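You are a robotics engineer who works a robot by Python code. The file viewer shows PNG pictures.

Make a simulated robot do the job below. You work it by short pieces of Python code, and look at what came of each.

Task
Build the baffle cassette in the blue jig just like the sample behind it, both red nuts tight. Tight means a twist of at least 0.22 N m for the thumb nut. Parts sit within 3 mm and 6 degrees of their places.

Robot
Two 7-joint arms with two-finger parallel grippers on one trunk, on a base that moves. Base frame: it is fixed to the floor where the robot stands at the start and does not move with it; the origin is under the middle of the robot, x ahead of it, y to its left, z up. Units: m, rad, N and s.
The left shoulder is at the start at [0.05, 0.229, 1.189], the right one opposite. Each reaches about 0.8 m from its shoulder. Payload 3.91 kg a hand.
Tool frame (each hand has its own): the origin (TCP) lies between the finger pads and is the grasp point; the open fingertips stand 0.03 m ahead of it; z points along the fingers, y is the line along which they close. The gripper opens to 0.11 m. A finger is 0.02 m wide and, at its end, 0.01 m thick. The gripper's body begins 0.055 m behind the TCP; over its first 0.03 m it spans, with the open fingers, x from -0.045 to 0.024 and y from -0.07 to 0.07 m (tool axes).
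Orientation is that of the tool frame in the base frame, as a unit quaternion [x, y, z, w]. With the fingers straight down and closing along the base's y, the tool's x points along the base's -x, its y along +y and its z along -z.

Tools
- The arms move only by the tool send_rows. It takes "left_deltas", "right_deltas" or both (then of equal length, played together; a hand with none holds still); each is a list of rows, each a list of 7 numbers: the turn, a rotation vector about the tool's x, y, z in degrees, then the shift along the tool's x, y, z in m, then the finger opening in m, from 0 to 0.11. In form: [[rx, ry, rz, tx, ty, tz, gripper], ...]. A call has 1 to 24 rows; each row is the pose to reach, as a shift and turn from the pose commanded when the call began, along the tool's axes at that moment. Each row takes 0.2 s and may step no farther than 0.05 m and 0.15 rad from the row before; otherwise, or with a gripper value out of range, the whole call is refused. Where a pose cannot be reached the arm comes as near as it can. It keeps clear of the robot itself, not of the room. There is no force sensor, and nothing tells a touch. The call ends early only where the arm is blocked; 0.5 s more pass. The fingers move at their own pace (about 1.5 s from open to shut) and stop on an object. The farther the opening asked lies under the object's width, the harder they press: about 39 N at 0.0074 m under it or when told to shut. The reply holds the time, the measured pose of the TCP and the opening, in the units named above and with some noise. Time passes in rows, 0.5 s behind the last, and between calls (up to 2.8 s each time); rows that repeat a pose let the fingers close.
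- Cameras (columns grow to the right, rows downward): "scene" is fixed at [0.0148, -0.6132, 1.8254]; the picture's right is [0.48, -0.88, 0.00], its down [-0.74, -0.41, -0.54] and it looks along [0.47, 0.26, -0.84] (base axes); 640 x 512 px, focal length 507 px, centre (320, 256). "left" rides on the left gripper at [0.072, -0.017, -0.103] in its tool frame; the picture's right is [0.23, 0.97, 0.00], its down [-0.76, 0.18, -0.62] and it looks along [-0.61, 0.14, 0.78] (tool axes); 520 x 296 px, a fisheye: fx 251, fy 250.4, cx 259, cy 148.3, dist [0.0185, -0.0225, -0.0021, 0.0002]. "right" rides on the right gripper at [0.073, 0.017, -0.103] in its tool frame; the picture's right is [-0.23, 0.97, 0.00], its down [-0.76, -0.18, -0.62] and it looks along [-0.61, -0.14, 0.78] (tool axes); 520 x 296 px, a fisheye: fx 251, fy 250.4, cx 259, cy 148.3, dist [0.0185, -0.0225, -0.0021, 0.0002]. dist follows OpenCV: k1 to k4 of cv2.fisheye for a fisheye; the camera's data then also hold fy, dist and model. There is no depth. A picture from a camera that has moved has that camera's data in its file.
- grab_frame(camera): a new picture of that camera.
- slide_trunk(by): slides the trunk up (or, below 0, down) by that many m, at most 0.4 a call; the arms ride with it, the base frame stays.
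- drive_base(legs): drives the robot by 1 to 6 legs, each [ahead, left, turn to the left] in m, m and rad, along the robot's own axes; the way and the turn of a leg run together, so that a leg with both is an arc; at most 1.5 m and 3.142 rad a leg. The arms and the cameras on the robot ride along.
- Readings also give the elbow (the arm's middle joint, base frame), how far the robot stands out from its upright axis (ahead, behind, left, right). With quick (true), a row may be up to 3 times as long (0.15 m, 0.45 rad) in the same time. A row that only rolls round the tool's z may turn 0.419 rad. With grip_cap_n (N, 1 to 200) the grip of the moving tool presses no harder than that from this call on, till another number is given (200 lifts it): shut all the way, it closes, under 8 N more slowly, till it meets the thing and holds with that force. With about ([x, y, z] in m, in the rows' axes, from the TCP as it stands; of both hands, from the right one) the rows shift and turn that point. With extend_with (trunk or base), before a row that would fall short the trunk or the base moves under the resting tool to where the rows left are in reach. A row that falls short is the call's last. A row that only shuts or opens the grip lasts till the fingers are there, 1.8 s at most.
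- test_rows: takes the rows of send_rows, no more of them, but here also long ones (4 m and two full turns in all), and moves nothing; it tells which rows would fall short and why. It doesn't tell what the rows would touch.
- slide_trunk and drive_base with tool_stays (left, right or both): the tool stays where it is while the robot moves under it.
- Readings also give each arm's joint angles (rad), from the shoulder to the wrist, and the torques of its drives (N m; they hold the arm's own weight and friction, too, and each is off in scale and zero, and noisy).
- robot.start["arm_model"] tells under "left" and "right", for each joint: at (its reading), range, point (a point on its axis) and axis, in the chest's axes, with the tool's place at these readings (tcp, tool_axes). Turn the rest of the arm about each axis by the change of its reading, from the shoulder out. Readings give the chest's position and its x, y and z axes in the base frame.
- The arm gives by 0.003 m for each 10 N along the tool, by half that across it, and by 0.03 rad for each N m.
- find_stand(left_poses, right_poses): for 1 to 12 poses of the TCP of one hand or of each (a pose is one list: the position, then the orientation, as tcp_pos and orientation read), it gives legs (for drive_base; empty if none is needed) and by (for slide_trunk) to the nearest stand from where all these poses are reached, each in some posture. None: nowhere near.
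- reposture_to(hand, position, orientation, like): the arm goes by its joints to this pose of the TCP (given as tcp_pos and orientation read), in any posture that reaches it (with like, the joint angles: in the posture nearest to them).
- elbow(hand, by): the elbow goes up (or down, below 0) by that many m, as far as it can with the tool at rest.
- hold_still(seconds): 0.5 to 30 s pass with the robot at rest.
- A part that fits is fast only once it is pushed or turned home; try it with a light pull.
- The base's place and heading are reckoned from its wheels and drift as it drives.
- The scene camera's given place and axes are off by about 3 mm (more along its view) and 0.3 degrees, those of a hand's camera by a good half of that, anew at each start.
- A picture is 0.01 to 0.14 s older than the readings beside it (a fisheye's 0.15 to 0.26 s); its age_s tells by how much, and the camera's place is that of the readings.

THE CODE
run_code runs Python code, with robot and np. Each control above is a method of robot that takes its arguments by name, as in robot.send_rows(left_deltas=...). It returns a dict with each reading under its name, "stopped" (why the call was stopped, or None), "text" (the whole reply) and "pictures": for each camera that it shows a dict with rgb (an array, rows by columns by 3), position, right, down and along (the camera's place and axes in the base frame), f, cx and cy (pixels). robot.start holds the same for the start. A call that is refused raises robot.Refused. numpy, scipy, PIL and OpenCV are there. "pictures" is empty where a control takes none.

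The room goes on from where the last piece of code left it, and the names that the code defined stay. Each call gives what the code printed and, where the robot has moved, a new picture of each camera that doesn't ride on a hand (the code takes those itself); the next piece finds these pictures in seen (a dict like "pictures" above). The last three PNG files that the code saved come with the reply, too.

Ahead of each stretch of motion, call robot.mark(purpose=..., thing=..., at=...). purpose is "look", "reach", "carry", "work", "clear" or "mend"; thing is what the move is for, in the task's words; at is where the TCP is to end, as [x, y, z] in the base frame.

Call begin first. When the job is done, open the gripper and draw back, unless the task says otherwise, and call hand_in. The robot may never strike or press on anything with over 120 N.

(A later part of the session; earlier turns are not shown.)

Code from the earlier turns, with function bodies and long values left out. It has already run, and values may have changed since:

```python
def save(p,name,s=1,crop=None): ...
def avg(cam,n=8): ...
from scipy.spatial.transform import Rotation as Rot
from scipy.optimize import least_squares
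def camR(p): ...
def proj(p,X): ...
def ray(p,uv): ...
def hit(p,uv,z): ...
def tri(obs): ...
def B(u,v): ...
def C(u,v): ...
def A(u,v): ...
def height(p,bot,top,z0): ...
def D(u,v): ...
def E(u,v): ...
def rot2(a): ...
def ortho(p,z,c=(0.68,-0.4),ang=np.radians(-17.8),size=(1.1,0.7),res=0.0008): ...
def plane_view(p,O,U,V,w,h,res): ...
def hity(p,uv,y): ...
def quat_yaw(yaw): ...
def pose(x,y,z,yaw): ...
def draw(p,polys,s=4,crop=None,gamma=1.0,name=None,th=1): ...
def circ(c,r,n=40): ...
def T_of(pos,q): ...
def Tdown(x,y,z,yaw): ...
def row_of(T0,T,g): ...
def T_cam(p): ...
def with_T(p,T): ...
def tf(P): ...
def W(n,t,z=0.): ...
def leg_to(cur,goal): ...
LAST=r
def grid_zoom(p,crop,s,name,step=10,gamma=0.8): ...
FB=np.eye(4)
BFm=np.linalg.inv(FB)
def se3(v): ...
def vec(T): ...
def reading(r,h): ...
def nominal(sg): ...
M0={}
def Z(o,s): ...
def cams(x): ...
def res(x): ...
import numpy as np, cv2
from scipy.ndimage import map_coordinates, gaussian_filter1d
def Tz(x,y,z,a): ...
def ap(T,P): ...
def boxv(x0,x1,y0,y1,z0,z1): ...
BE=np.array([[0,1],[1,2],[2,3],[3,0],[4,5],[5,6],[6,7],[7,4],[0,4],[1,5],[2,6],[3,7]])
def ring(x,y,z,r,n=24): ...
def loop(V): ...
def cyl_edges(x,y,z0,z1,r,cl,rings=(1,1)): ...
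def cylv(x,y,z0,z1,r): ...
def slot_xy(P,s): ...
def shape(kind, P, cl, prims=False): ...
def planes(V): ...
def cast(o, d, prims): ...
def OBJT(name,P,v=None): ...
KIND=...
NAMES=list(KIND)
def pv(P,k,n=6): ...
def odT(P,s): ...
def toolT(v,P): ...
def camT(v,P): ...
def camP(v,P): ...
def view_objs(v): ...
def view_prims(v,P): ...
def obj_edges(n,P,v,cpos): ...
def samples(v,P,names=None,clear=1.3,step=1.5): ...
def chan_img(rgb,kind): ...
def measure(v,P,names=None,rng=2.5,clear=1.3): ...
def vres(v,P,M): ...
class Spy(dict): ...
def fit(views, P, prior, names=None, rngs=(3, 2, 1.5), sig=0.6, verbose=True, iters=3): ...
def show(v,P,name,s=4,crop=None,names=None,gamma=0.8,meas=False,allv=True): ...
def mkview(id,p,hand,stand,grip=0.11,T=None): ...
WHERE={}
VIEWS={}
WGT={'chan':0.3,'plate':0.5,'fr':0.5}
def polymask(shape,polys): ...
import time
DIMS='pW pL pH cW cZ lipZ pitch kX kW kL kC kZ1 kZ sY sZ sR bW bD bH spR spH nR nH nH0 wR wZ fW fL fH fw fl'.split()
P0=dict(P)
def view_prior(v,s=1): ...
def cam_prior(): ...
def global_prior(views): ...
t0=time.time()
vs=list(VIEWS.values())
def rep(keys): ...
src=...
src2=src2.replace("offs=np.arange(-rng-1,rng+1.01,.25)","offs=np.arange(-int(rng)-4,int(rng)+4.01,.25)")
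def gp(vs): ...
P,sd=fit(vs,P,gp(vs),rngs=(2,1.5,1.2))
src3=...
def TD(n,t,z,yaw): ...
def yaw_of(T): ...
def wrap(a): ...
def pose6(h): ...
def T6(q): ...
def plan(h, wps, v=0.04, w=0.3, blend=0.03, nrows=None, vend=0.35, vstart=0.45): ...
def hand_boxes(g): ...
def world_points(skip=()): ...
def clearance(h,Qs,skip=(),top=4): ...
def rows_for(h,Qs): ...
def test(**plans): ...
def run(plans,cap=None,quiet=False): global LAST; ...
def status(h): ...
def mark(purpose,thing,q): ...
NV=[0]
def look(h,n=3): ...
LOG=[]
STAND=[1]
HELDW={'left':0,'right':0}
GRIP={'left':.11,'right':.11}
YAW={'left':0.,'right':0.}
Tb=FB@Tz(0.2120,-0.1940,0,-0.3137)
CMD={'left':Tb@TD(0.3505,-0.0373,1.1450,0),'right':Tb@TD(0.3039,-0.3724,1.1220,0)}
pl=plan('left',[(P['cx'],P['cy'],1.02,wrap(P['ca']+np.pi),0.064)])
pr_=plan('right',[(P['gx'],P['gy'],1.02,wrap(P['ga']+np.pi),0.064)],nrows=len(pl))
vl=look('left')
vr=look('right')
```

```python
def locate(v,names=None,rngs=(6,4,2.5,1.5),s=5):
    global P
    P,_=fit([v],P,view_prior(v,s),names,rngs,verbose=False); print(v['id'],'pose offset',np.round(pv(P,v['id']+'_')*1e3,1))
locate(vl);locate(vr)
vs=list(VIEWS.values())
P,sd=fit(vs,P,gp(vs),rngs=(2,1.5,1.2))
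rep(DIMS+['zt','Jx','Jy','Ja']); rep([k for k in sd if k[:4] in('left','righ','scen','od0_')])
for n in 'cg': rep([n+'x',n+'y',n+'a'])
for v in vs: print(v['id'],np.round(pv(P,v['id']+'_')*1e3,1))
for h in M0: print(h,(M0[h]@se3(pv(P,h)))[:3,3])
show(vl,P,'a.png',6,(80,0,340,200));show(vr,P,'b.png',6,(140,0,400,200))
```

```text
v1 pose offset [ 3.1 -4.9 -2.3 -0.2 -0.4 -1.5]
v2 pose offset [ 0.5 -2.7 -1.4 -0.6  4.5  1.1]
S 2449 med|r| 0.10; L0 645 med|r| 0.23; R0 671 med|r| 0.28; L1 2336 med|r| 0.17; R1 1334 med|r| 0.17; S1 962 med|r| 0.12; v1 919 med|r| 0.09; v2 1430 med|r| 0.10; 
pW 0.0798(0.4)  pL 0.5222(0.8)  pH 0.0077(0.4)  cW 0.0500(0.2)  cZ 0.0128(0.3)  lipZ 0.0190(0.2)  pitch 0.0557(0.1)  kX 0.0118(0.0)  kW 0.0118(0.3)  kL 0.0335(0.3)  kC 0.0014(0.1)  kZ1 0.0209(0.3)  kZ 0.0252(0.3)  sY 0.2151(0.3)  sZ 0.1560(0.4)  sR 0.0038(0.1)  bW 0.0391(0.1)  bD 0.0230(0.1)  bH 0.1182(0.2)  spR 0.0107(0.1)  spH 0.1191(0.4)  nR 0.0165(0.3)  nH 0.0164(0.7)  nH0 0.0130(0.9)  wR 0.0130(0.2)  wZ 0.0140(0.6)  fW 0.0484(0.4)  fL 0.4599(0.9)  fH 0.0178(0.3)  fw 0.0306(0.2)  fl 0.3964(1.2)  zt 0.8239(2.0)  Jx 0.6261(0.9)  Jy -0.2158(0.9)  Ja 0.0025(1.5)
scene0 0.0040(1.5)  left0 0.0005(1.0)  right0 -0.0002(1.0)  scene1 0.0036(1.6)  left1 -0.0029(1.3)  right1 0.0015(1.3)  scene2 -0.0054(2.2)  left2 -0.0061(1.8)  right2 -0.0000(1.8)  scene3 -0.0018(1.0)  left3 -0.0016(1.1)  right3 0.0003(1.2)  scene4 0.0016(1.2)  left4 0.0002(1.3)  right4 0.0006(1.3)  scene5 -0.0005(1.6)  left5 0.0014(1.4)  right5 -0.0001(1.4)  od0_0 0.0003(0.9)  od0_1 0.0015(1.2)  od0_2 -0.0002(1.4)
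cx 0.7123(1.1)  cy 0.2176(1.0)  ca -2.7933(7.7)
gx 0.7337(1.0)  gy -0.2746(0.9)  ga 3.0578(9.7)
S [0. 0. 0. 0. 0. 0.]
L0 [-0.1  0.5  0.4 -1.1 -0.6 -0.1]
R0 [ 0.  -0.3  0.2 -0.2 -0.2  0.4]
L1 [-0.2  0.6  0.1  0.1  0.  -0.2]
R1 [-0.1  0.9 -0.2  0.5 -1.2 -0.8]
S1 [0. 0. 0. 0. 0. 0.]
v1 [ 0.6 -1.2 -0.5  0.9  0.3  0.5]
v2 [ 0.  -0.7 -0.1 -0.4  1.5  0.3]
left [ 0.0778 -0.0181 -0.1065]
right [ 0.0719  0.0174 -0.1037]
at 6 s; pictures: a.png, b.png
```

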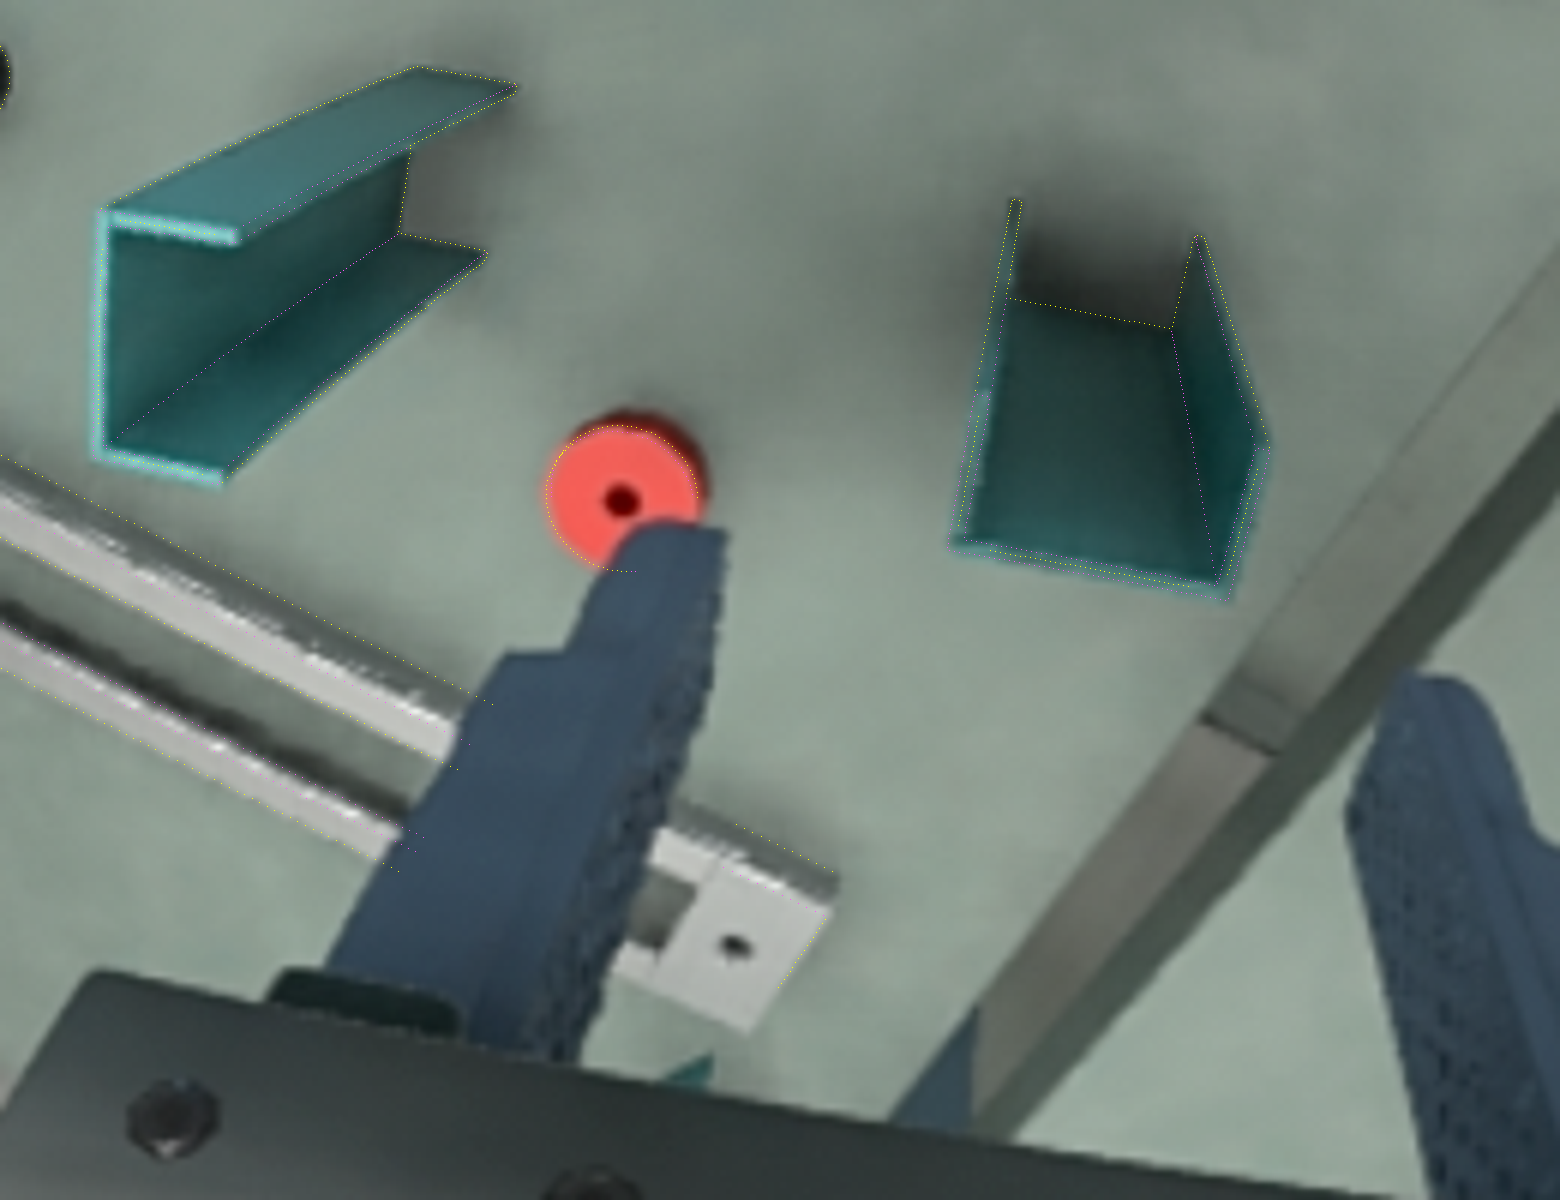

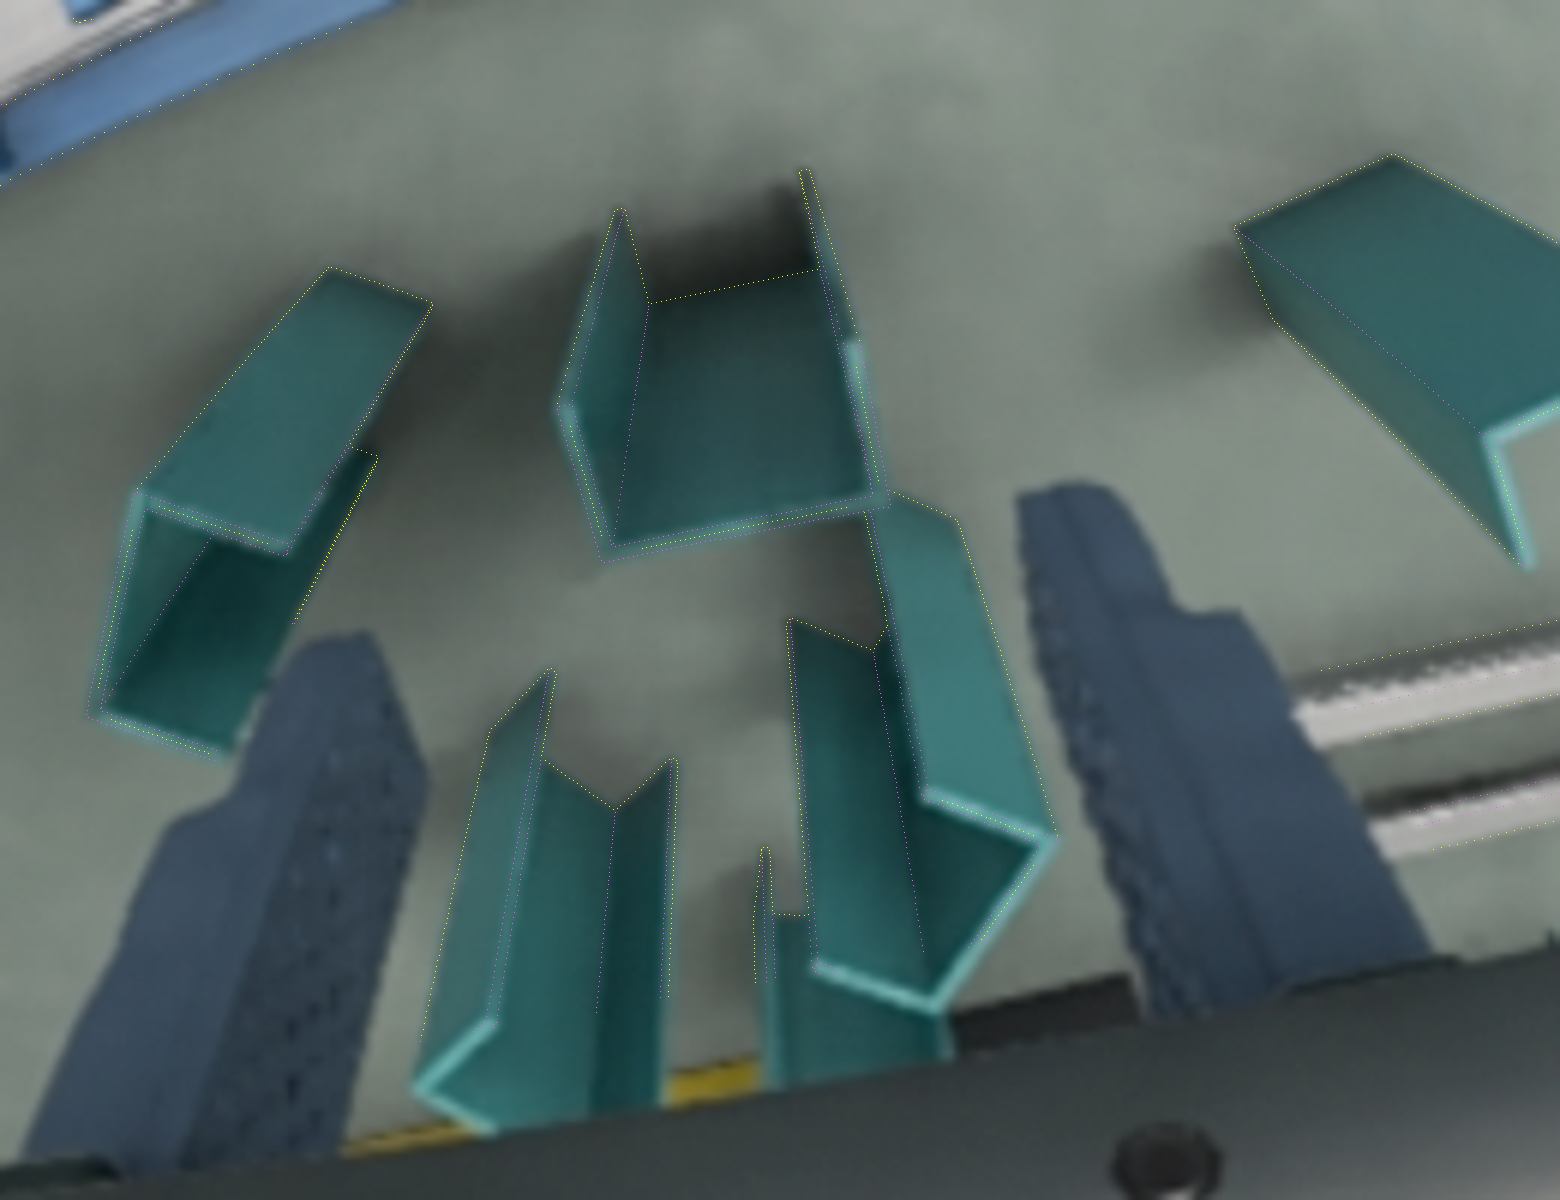

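```python
def fing_edges(g,e):
    g=g/2;E=[]
    for s in(1,-1):
        E+=[[[-.01+e[0],s*g,-.012],[-.01+e[0],s*g,.026]],[[-.007,s*g,.03-e[1]],[.006,s*g,.03-e[1]]],[[.01-e[0],s*(g+.002),.03-e[1]],[.01-e[0],s*(g+.005),.03-e[1]]],[[.01-e[0],s*(g+e[2]),-.025],[.01-e[0],s*(g+e[2]),-.004]]]
    return np.array(E)
def edge_search(rgb,uv,nr,rng):
    offs=np.arange(-rng-2,rng+2.01,.25);Q=uv[:,None]+offs[None,:,None]*nr[:,None]-.5
    pf=np.stack([map_coordinates(rgb[...,i].astype(float),[Q[...,1],Q[...,0]],order=3) for i in range(3)],-1)
    G=abs(gaussian_filter1d(pf[...,0]+pf[...,1]-pf[...,2]*.8,1.6,axis=1,order=1))*4; G[:,abs(offs)>rng]=0
    j=np.clip(G.argmax(1),1,len(offs)-2);I=np.arange(len(j));a,b,c=G[I,j-1],G[I,j],G[I,j+1]
    return uv+(offs[j]+.25*np.clip(.5*(a-c)/np.minimum(a-2*b+c,-1e-9),-1,1))[:,None]*nr,b
fv=[VIEWS[k] for k in('L0','L1','v1','R1','v2')]
xm=np.r_[pv(P,'left'),pv(P,'right'),0,0,.0155];xm0=xm.copy();fr_=np.linspace(0,1,8)
def fpts(v,x):
    c=with_T(v['p'],M0[v['hand']]@se3(x[:6] if v['hand']=='left' else x[6:12]));Ee=fing_edges(v['grip'],x[12:])
    X=Ee[:,None,0]+fr_[None,:,None]*(Ee[:,None,1]-Ee[:,None,0]);uv=proj(c,X);tg=uv[:,-1]-uv[:,0];tg/=np.linalg.norm(tg,axis=1,keepdims=True)
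    return uv.reshape(-1,2),np.repeat(np.c_[-tg[:,1],tg[:,0]],8,0)
for rng in(6,3,2):
    ms=[]
    for v in fv:
        uv,nr=fpts(v,xm);m,b=edge_search(v['p']['rgb'],uv,nr,rng);ms.append((m,nr,b>10))
    def rs(x): return np.concatenate([((fpts(v,x)[0]-m)*nr).sum(1)[ok]/.7 for v,(m,nr,ok) in zip(fv,ms)]+[(x-xm0)/np.r_[([.004]*3+[.002]*3)*2,.0003,.0003,.002]])
    so=least_squares(rs,xm,loss='soft_l1',x_scale=1e-3);xm=so.x
print(xm,np.median(abs(so.fun))*.7)
for h,x in(('left',xm[:6]),('right',xm[6:12])): print(h,(M0[h]@se3(x))[:3,3])
for v,nm in((vl,'a.png'),(vr,'b.png')):
    im=draw(v['p'],[],6,(130,60,390,210),.7)
    for u in fpts(v,xm)[0]: cv2.circle(im,tuple(((u-[130,60])*6).astype(int).tolist()),2,(255,255,0),-1)
    save(im,nm)
```

```text
[-0.0008 -0.0036 -0.0019 -0.0027  0.0205  0.0009  0.0001  0.001   0.0029 -0.0002  0.0009 -0.0006  0.0006  0.      0.014 ] 0.28575735212142844
left [ 0.0755 -0.0189 -0.1028]
right [ 0.0704  0.0175 -0.1011]
at 6 s; pictures: a.png, b.png
```

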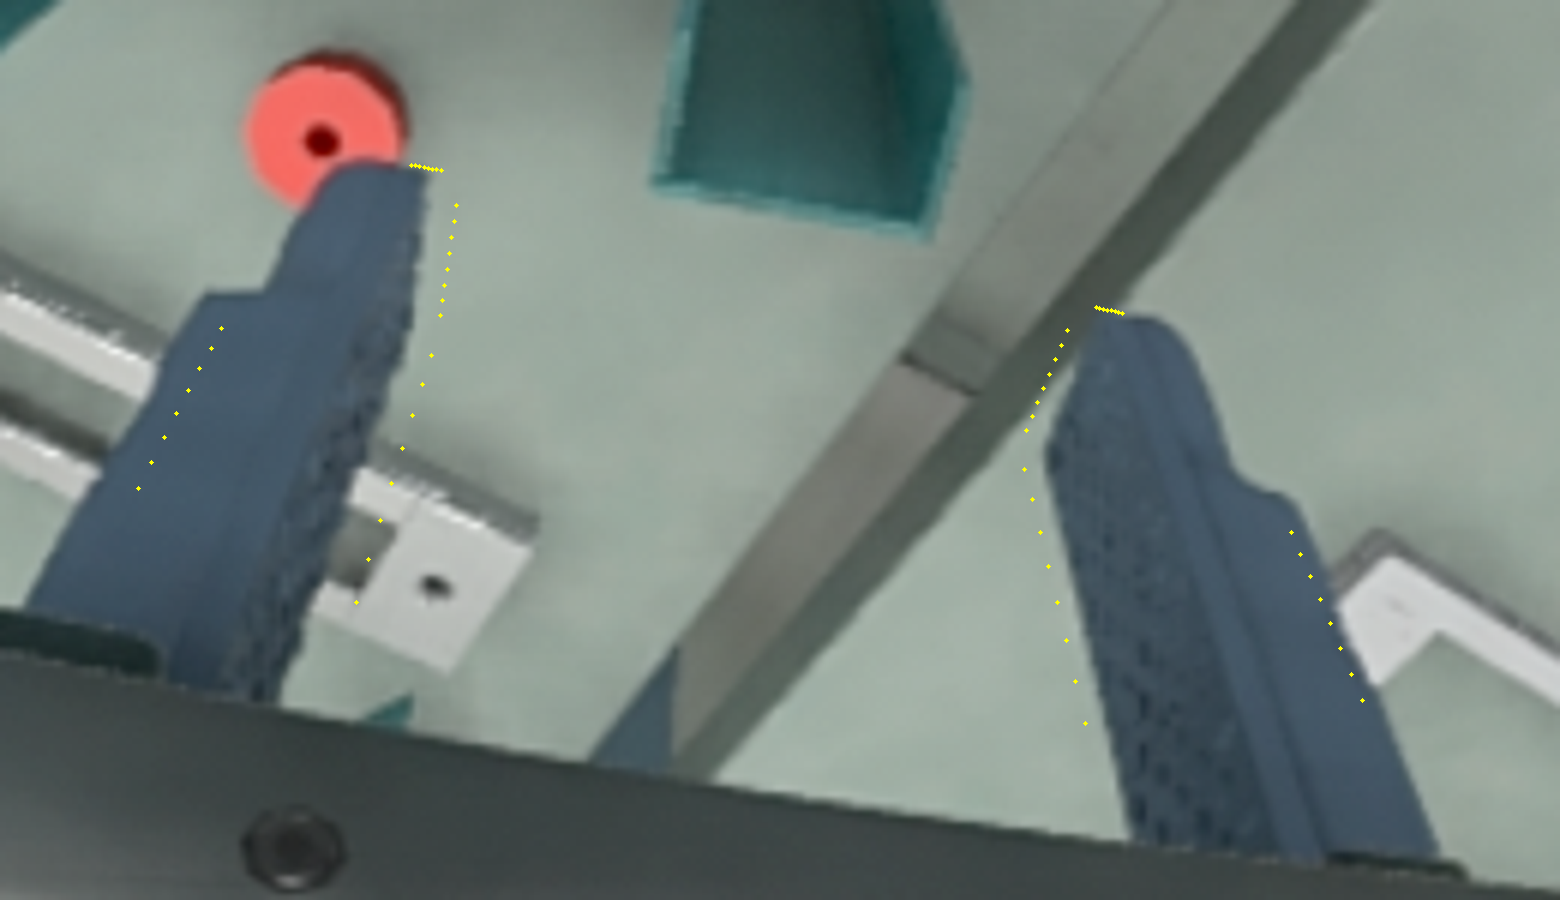

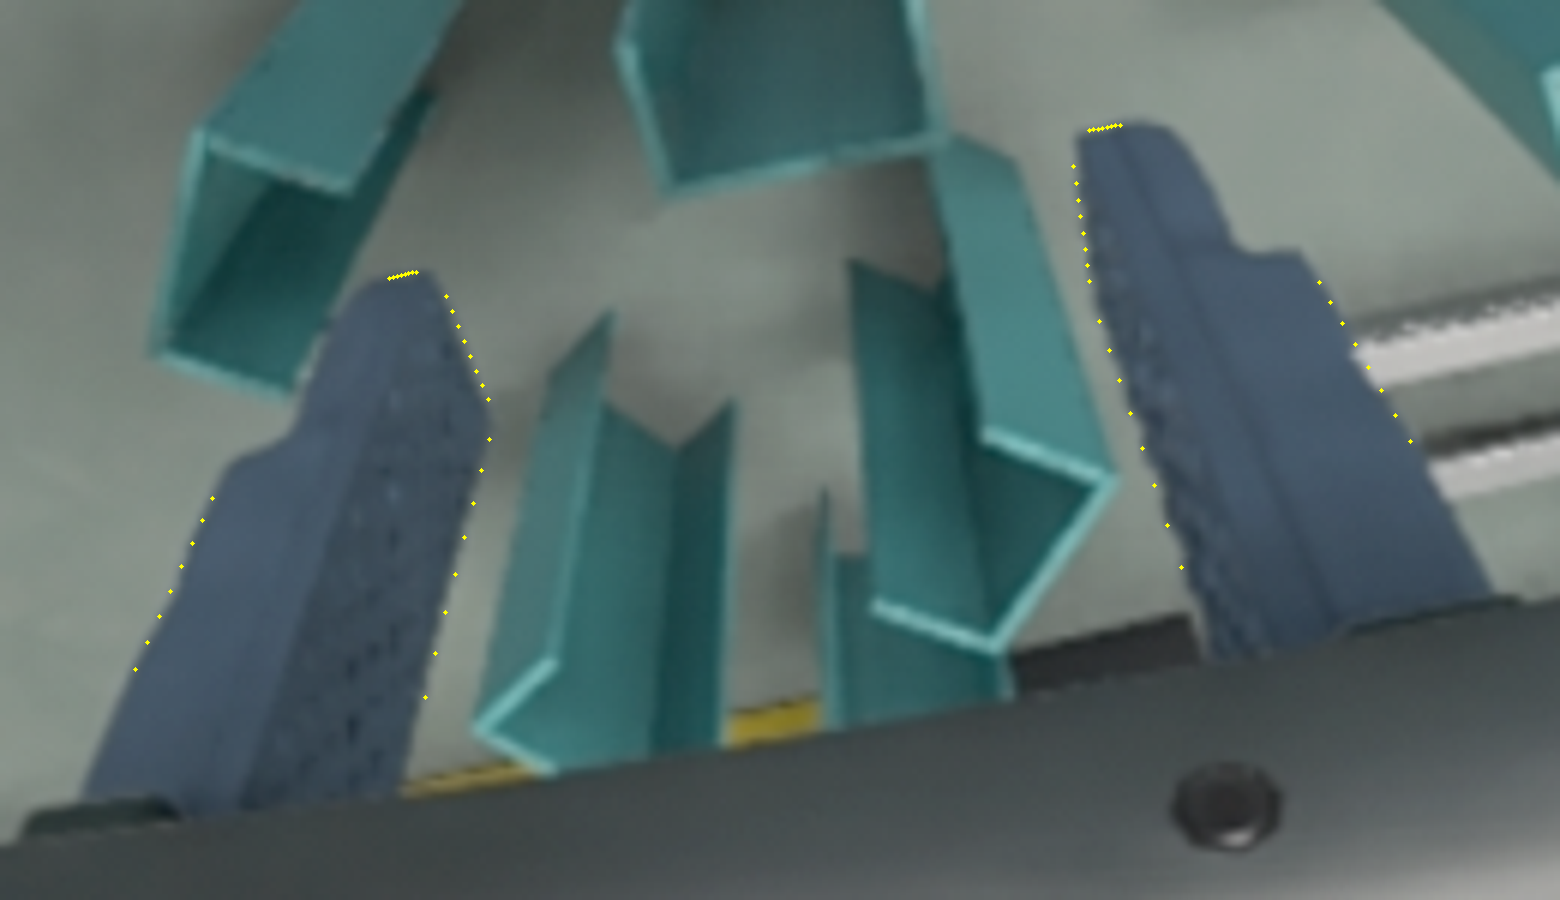

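```python
for h,v in(('left',vl),('right',vr)):
    r=robot.grab_frame(camera=h);p=r['pictures'][h];print(r['text'],r['taken'],p['age_s'],v['p']['age_s'],p['position']-v['p']['position'],np.std(p['rgb'].astype(float)-v['p']['rgb']))
    save(np.clip(128+2*(p['rgb'].astype(float)-v['p']['rgb']),0,255).astype(np.uint8),h+'.png',2)
```

```text
taken  0.224 0.224 [0. 0. 0.] 1.0240880900451397
taken  0.196 0.196 [0. 0. 0.] 1.2867899019220033
at 6 s; pictures: left.png, right.png
```

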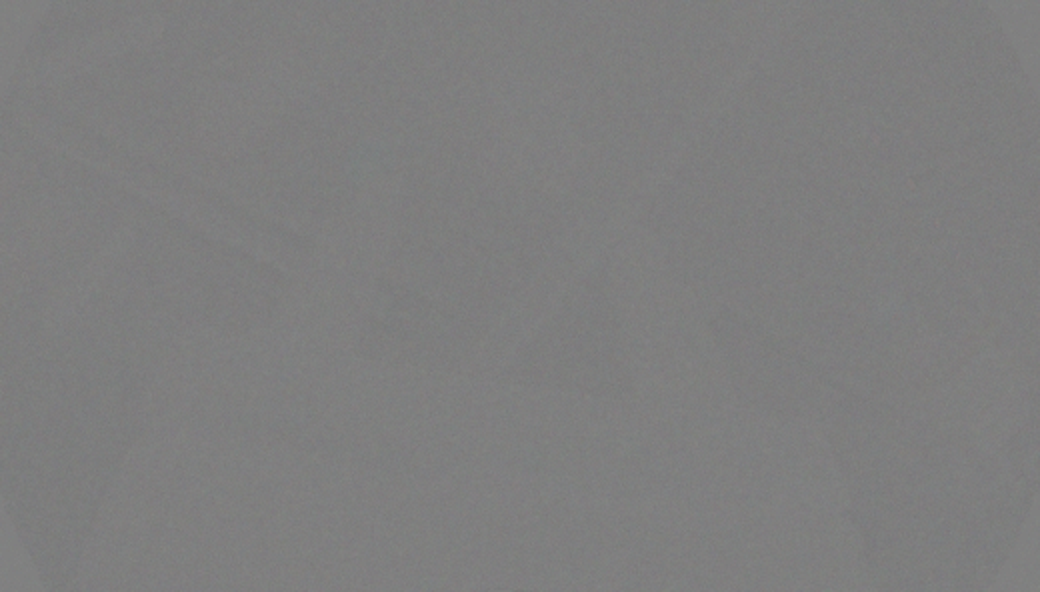

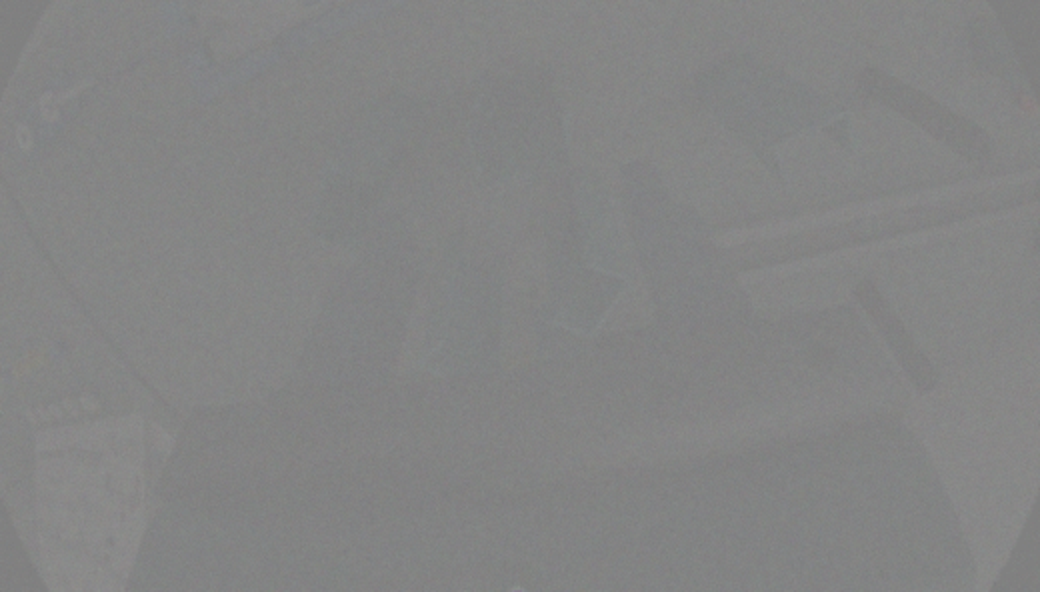

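```python
LAST=robot.hold_still(seconds=0.5); status('left');status('right')
vl2=look('left');vr2=look('right')
for k in('v1','v2'): VIEWS[k]['loose']=5
for a,b,h in((vl,vl2,'left'),(vr,vr2,'right')):
    save(np.clip(128+2*(b['p']['rgb'].astype(float)-a['p']['rgb']),0,255).astype(np.uint8),h+'.png',2)
    print(pv(P,a['id']+'_')*1e3); locate(b)
```

```text
left t=6.2 cmd [0.7138 0.2151 1.02   0.3182 0.     0.    ] err mm [ 0.  -0.1 -0. ] mrad(F) [ 1. -2.  0.] grip 0.0635 q [1.693, 1.131, -1.667, 1.777, -1.518, 1.571, -2.176] tau [14.01, 0.59, 6.39, -0.66, 0.0, 0.01, 0.15] elb [0.461 0.379 1.207] chest z 1.1913
right t=6.2 cmd [ 0.7345 -0.2747  1.02   -0.0714  0.      0.    ] err mm [-0.1 -1.   0.4] mrad(F) [-0.  4. -2.] grip 0.0634 q [1.435, 0.642, -1.33, 1.705, -1.656, 1.745, -2.028] tau [14.18, 0.3, 5.54, 0.81, 0.01, 0.0, 0.03] elb [ 0.567 -0.522  1.159] chest z 1.1913
[ 0.5782 -1.1864 -0.5327  0.8659  0.2813  0.4501]
v3 pose offset [ 0.6 -1.3 -0.6  0.6  0.2  0.7]
[ 0.0166 -0.7191 -0.0548 -0.4441  1.4654  0.3066]
v4 pose offset [ 0.  -0.8 -0.2 -0.8  1.7  0.4]
at 6 s; pictures: scene, left.png, right.png
```

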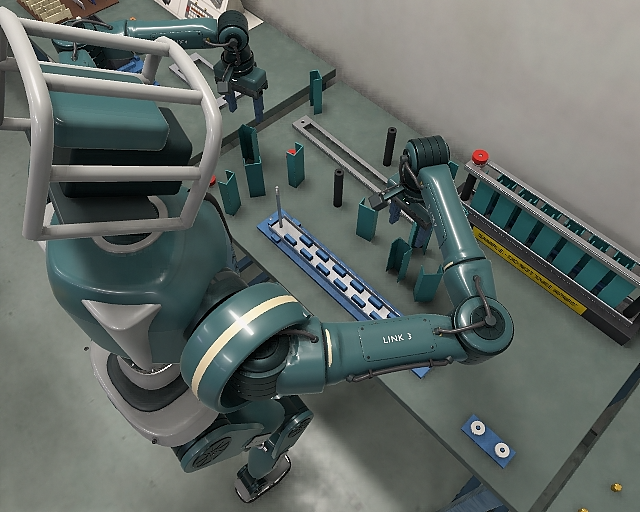

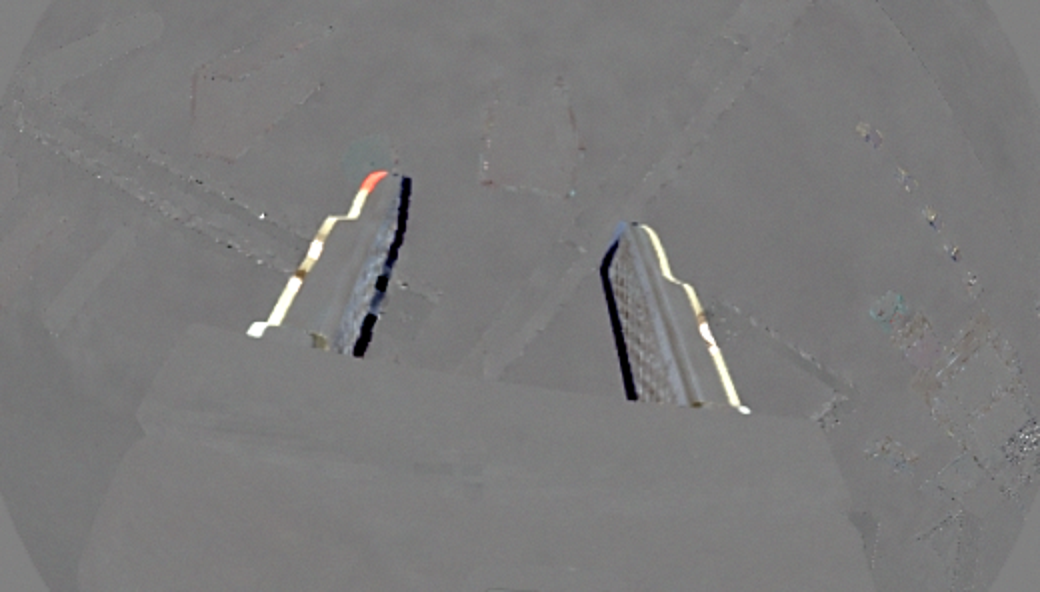

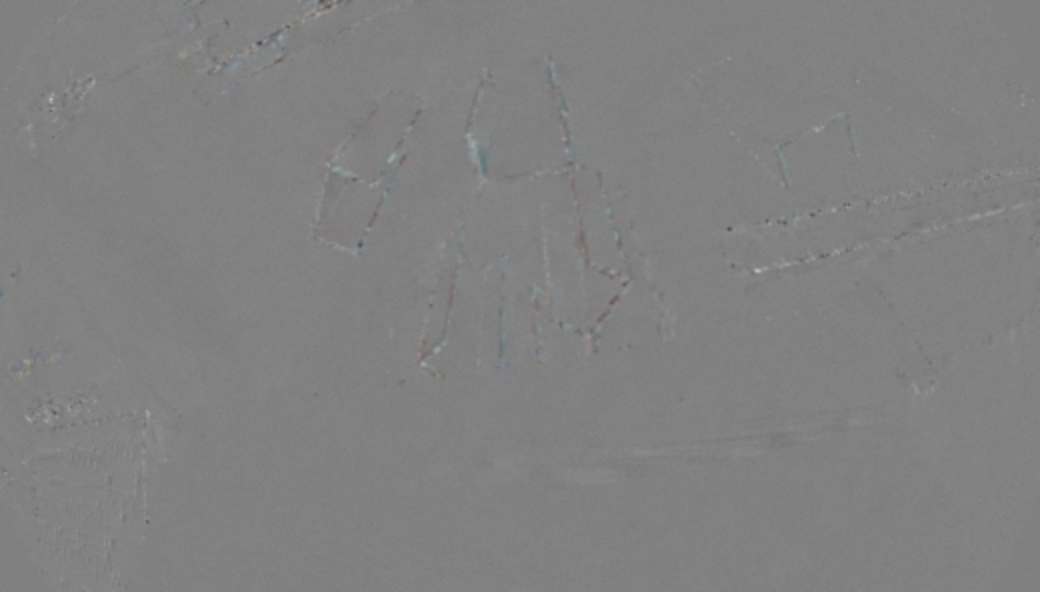

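```python
del VIEWS['v1'],VIEWS['v2']
fv=[VIEWS[k] for k in('L0','L1','v3','R1','v4')]
xm=np.r_[pv(P,'left'),pv(P,'right'),0,0,.0145];xm0=xm.copy()
for rng in(6,3,2):
    ms=[]
    for v in fv:
        uv,nr=fpts(v,xm);m,b=edge_search(v['p']['rgb'],uv,nr,rng);ms.append((m,nr,b>10))
    def rs(x): return np.concatenate([((fpts(v,x)[0]-m)*nr).sum(1)[ok]/.7 for v,(m,nr,ok) in zip(fv,ms)]+[(x-xm0)/np.r_[([.004]*3+[.001]*3)*2,.0003,.0003,.002]])
    so=least_squares(rs,xm,loss='soft_l1',x_scale=1e-3);xm=so.x
print(xm,np.median(abs(so.fun))*.7)
for h,x in(('left',xm[:6]),('right',xm[6:12])): print(h,(M0[h]@se3(x))[:3,3])
XM=xm.copy()
def cam_prior():
    pr={}
    for i in range(6):
        pr['scene%d'%i]=(0,[.003,.003,.006,.005,.005,.005][i])
        for h,o in(('left',0),('right',6)): pr[h+str(i)]=(XM[o+i],[.0004,.0004,.0006][i]) if i<3 else (0,.004)
    return pr
vs=list(VIEWS.values())
P,sd=fit(vs,P,gp(vs),rngs=(2,1.5,1.2))
rep(DIMS+['zt','Jx','Jy','Ja']); rep([k for k in sd if k[:4] in('left','righ','scen','od0_')])
for n in 'cg': rep([n+'x',n+'y',n+'a'])
for v in vs: print(v['id'],np.round(pv(P,v['id']+'_')*1e3,1))
for v,n in((vl2,'c'),(vr2,'g')): print(n,'in tool',vec(np.linalg.inv(toolT(v,P))@OBJT(n,P,v)@np.diag([1,-1,-1,1.])))
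```

```text
[ 0.0025 -0.0034 -0.0021 -0.0018  0.0008  0.001   0.0002  0.0009  0.0031  0.0003  0.0007 -0.0004  0.0005  0.      0.0139] 0.23427318777261766
left [ 0.0762 -0.0157 -0.1031]
right [ 0.0703  0.0175 -0.1009]
S 2355 med|r| 0.09; L0 686 med|r| 0.22; R0 692 med|r| 0.29; L1 2359 med|r| 0.18; R1 1266 med|r| 0.16; S1 954 med|r| 0.12; v3 845 med|r| 0.08; v4 1392 med|r| 0.10; 
pW 0.0798(0.4)  pL 0.5227(0.8)  pH 0.0080(0.4)  cW 0.0500(0.2)  cZ 0.0129(0.3)  lipZ 0.0190(0.2)  pitch 0.0558(0.1)  kX 0.0118(0.1)  kW 0.0118(0.3)  kL 0.0336(0.3)  kC 0.0013(0.1)  kZ1 0.0205(0.4)  kZ 0.0255(0.4)  sY 0.2153(0.3)  sZ 0.1566(0.4)  sR 0.0038(0.1)  bW 0.0392(0.1)  bD 0.0230(0.1)  bH 0.1183(0.2)  spR 0.0107(0.1)  spH 0.1193(0.4)  nR 0.0165(0.3)  nH 0.0167(0.7)  nH0 0.0132(0.9)  wR 0.0130(0.2)  wZ 0.0140(0.6)  fW 0.0505(0.7)  fL 0.4611(0.9)  fH 0.0155(0.8)  fw 0.0287(0.6)  fl 0.3972(1.2)  zt 0.8205(0.7)  Jx 0.6269(0.5)  Jy -0.2149(0.5)  Ja 0.0031(1.3)
scene0 0.0039(1.3)  left0 0.0021(0.4)  right0 0.0004(0.4)  scene1 0.0036(1.3)  left1 -0.0035(0.4)  right1 0.0008(0.4)  scene2 -0.0033(1.2)  left2 -0.0027(0.5)  right2 0.0029(0.5)  scene3 -0.0023(1.0)  left3 -0.0008(1.1)  right3 0.0012(1.2)  scene4 0.0014(1.1)  left4 -0.0005(1.3)  right4 0.0011(1.3)  scene5 -0.0013(1.5)  left5 0.0011(1.3)  right5 -0.0008(1.3)  od0_0 0.0005(0.9)  od0_1 0.0016(1.1)  od0_2 -0.0006(1.4)
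cx 0.7129(0.7)  cy 0.2191(0.7)  ca -2.7952(13.8)
gx 0.7347(0.5)  gy -0.2737(0.5)  ga 3.0598(9.4)
S [0. 0. 0. 0. 0. 0.]
L0 [-0.1  0.4  0.4 -1.  -0.5 -0. ]
R0 [ 0.1 -0.1  0.2 -0.1 -0.1  0.3]
L1 [ 0.1 -0.  -0.2 -0.1  0.  -0.7]
R1 [-0.1  1.2 -0.2  0.7 -1.  -0.7]
S1 [0. 0. 0. 0. 0. 0.]
v3 [ 0.5 -1.8 -0.4  0.4  0.3  0.5]
v4 [ 0.4 -0.2  0.1 -0.3  1.   0.5]
c in tool [-0.0006  0.0065  0.2    -0.0031  0.0033 -0.0277]
g in tool [-0.0018  0.0027  0.2003 -0.0009 -0.0047  0.0077]
at 6 s; pictures: none, as the robot has not moved
```

```python
def plan(h,wps,v=0.04,w=0.3,blend=0.03,nrows=None,vend=0.3,vstart=0.45,start=None):
    Q=[np.r_[pose6(h),GRIP[h]] if start is None else np.array(start)]
    for p in wps:
        p=list(p); tl=p[5:7] if len(p)>5 else [0,0]; Q.append(np.r_[p[:4],tl,p[4]])
    Q=np.array(Q)
    def L(a,b): d=b-a; return max(np.linalg.norm(d[:3])/v,abs(d[3])/w,np.linalg.norm(d[4:6])/0.05,1e-6)
    pts=[Q[0]];gs=[Q[1,6]]
    for i in range(1,len(Q)-1):
        a,b,c=Q[i-1],Q[i],Q[i+1]
        fa=min(.5,blend/max(np.linalg.norm((b-a)[:3]),1e-6));fc=min(.5,blend/max(np.linalg.norm((c-b)[:3]),1e-6))
        p0=b+(a-b)*fa;p2=b+(c-b)*fc
        for u in np.linspace(0,1,9): pts.append((1-u)**2*p0+2*u*(1-u)*b+u*u*p2); gs.append(b[6])
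    pts=np.array(pts+[Q[-1]]);gs.append(Q[-1,6]);s=np.r_[0,np.cumsum([L(a,b) for a,b in zip(pts[:-1],pts[1:])])]
    def prof(N):
        wt=np.ones(N)
        if N>=2: wt[-1]=vend; wt[0]=min(wt[0],vstart+.2*(N<4))
        if N>=4: wt[-2]=(1+vend)/2+.05
        return wt
    N=1
    while prof(N).sum()<s[-1]-1e-6:N+=1
    if nrows: N=max(N,nrows)
    u=np.cumsum(prof(N));u=u/u[-1]*s[-1]
    out=np.stack([np.interp(u,s,pts[:,k]) for k in range(7)],1)
    out[:,6]=np.array(gs)[np.clip(np.searchsorted(s,u-1e-9),0,len(gs)-1)]
    return out
def griprow(q,g): q=np.array(q[-1] if np.ndim(q)>1 else q); q[6]=g; return q[None]
def q_of(T,h):
    y=YAW[h]+wrap(yaw_of(T)-YAW[h]); R=Rot.from_matrix(T[:3,:3]@TD(0,0,0,y)[:3,:3].T).as_rotvec(); return np.r_[T[:3,3],y,R[:2]]
def wp(q,g,dz=0): return (q[0],q[1],q[2]+dz,q[3],g,q[4],q[5])
def cmd_for(h,v,Tw):   # command that brings the true tool (as seen in view v) to world pose Tw
    Tt=toolT(v,P); Tc=v['cmd']; R=Tc[:3,:3]@Tt[:3,:3].T; od=odT(P,v['stand'])
    T=np.eye(4); T[:3,:3]=R@Tw[:3,:3]; T[:3,3]=Tc[:3,3]+od[:3,:3].T@(Tw[:3,3]-Tt[:3,3]); return q_of(T,h)
GZ=0.006  # TCP above the baffle's top
def baffle_grasp_T(n,row):
    return TD(P[n+'x'],P[n+'y'],P['zt']+P['bH']+GZ,P[n+'a']+(np.pi if row=='F' else 0))
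HK=[0]
def attach(h,n,Ttool):
    HK[0]+=1;key='H%d_'%HK[0]
    for i in range(6):P[key+str(i)]=0.
    WHERE[n]=('hand',h,key,np.linalg.inv(Ttool)@OBJT(n,P,dict(where=WHERE)));return key
Tg=baffle_grasp_T('g','F'); q=cmd_for('right',vr2,Tg); print(q)
pr_=plan('right',[wp(q,.064,.045),wp(q,.064)],v=0.03,blend=.015)
test(right=pr_)
mark('reach','baffle',q)
run(dict(right=np.r_[pr_,griprow(pr_,.034)]))
kg=attach('right','g',Tg);HELDW['right']=.039
v5=look('right'); show(v5,P,'a.png',6,(140,0,400,200))
```

```text
[ 0.7356 -0.2723  0.9441 -0.0792  0.0006 -0.0048]
right 5 rows: every row is in reach [('finger', 'g', np.float64(10.9), 3), ('finger', 'i', np.float64(14.5), 4), ('finger', 'h', np.float64(49.1), 3), ('finger', 'f', np.float64(54.6), 4)]
right t=8.9 cmd [ 0.7356 -0.2723  0.9441 -0.0792  0.0006 -0.0048] err mm [-1.  -0.7 -1. ] mrad(F) [-2. -3.  3.] grip 0.0396 q [1.311, 0.639, -1.403, 1.691, -1.782, 1.604, -2.039] tau [14.21, 0.18, 5.75, 1.4, 0.06, -0.03, 0.03] elb [ 0.563 -0.521  1.127] chest z 1.1913
at 9 s; pictures: scene, a.png
```

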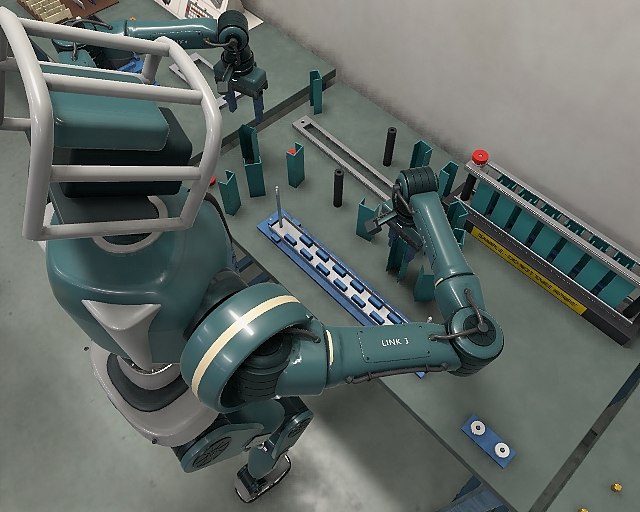

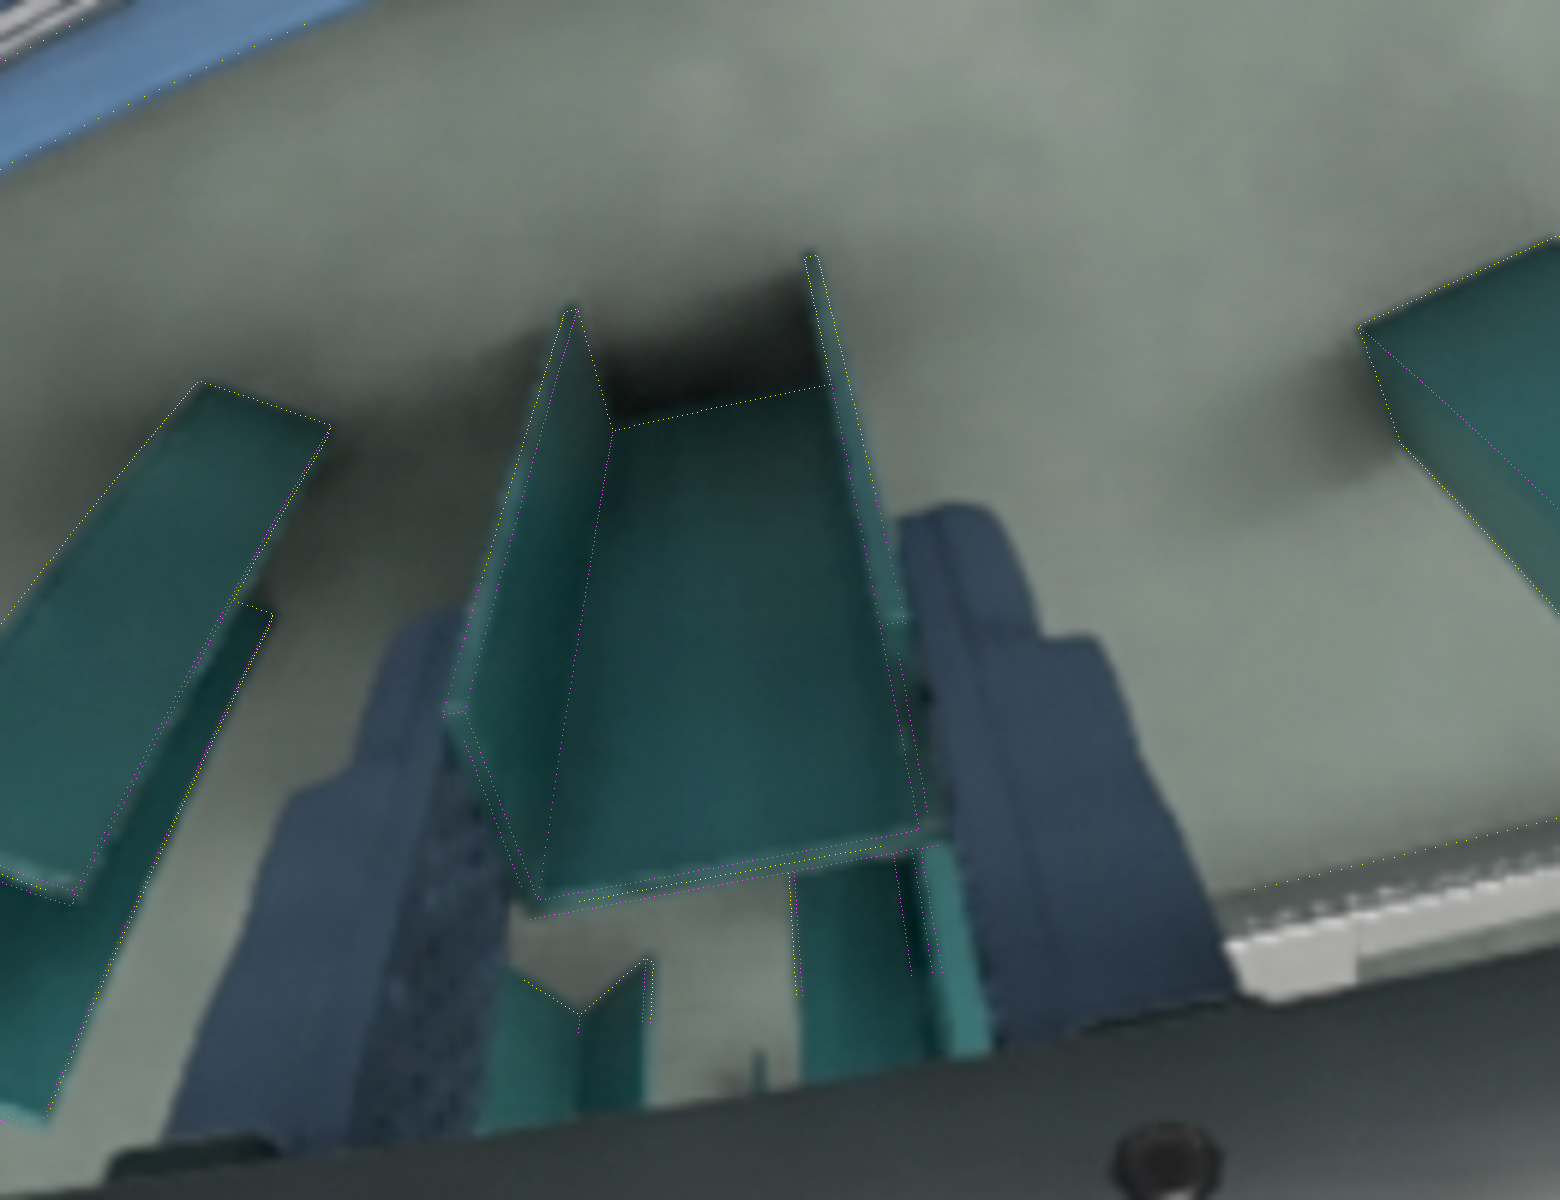

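```python
P['bX']=0.0097
def slotT(s):   # nominal baffle pose in the jig frame
    def f(P):
        sg,y=slot_xy(P,s); return Tz(sg*P['bX'],y,P['cZ'],0 if sg<0 else np.pi)
    return f
def JT(): return Tz(P['Jx'],P['Jy'],P['zt'],P['Ja'])
def inhand(n): w=WHERE[n]; return se3(pv(P,w[2]))@w[3]
def tool_for(n,Tobj): return Tobj@np.linalg.inv(inhand(n))
def up(T,dz): T=T.copy();T[2,3]+=dz;return T
def qnom(h,Tw,yaw):
    y0=YAW[h];YAW[h]=yaw;q=q_of(np.linalg.inv(odT(P,STAND[0]))@Tw,h);YAW[h]=y0;return q
q=qnom('right',tool_for('g',up(JT()@slotT('F5')(P),0.024)),-np.pi);q0=pose6('right');print(q)
pr_=plan('right',[(q0[0],q0[1],q0[2]+.055,q0[3]-.1,.034),(q[0],q[1],q0[2]+.06,q[3],.034),wp(q,.034)],blend=.02,w=0.33)
test(right=pr_); print(pr_)
```

```text
[ 0.6174 -0.2707  0.9817 -3.1384  0.      0.    ]
right 12 rows: every row is in reach [('held', 'blocks', np.float64(11.6), 11), ('held', 'chan', np.float64(18.0), 11), ('finger', 'i', np.float64(28.1), 0), ('held', 'plate', np.float64(34.5), 11)]
[[ 0.7356 -0.2723  0.9619 -0.1116  0.0004 -0.0032  0.034 ]
 [ 0.7303 -0.2722  0.9945 -0.3018  0.     -0.0004  0.034 ]
 [ 0.7176 -0.272   0.9997 -0.6287  0.     -0.      0.034 ]
 [ 0.7046 -0.2718  1.0004 -0.9557  0.      0.      0.034 ]
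 [ 0.6915 -0.2717  1.0009 -1.2826  0.      0.      0.034 ]
 [ 0.6785 -0.2715  1.0015 -1.6096  0.      0.      0.034 ]
 [ 0.6654 -0.2713  1.0021 -1.9366  0.      0.      0.034 ]
 [ 0.6523 -0.2712  1.0026 -2.2635  0.      0.      0.034 ]
 [ 0.6393 -0.271   1.0032 -2.5905  0.      0.      0.034 ]
 [ 0.6262 -0.2708  1.0024 -2.9174  0.      0.      0.034 ]
 [ 0.6175 -0.2707  0.9936 -3.1363  0.      0.      0.034 ]
 [ 0.6174 -0.2707  0.9817 -3.1384  0.      0.      0.034 ]]
at 9 s; pictures: scene
```

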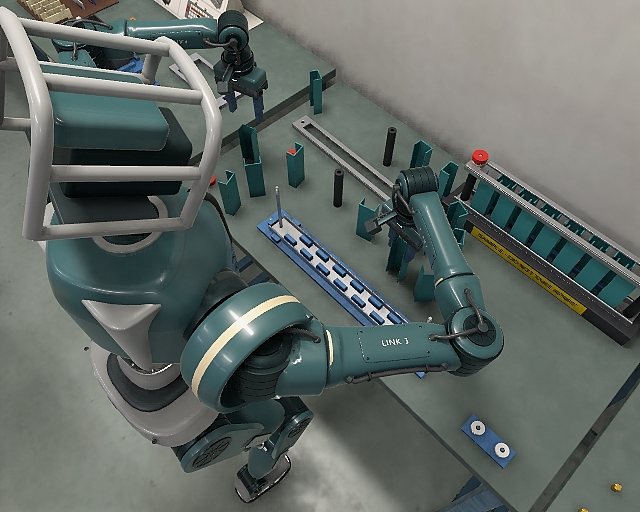

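```python
mark('carry','baffle',q)
try:
    run(dict(right=pr_))
    v6=look('right'); show(v6,P,'a.png',8,(160,0,360,150)); show(v6,P,'b.png',3)
except robot.Refused as e: print(e)
```

```text
row 2 steps farther than a row can; nothing moved
at 9 s; pictures: scene
```

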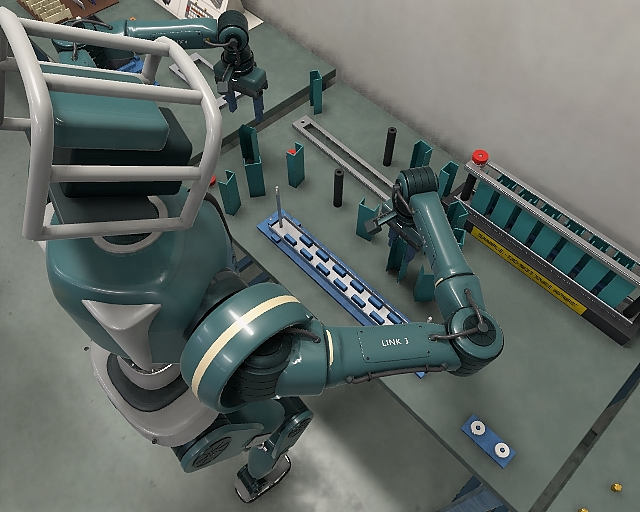

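```python
plan.__defaults__=(0.04,0.147,0.03,None,0.3,0.45,None)
pr_=plan('right',[(q0[0],q0[1],q0[2]+.055,q0[3]-.2,.034),(q[0],q[1],q0[2]+.06,q[3]+.05,.034),wp(q,.034)],blend=.02)
test(right=pr_)
run(dict(right=pr_))
v6=look('right'); show(v6,P,'a.png',8,(160,0,360,150)); show(v6,P,'b.png',3)
```

```text
right 23 rows: every row is in reach [('held', 'blocks', np.float64(11.6), 22), ('held', 'chan', np.float64(18.0), 22), ('finger', 'i', np.float64(28.1), 0), ('held', 'plate', np.float64(34.5), 22)]
right t=13.9 cmd [ 0.6174 -0.2707  0.9817 -3.1384  0.      0.    ] err mm [-0.1 -1.7 -1.6] mrad(F) [ 1. -8.  0.] grip 0.0396 q [1.267, 0.789, -1.3, 2.185, -1.721, 1.735, 1.347] tau [11.21, 0.97, 5.07, 0.94, -0.01, -0.1, -0.02] elb [ 0.535 -0.557  1.125] chest z 1.1895
at 14 s; pictures: scene, a.png, b.png
```

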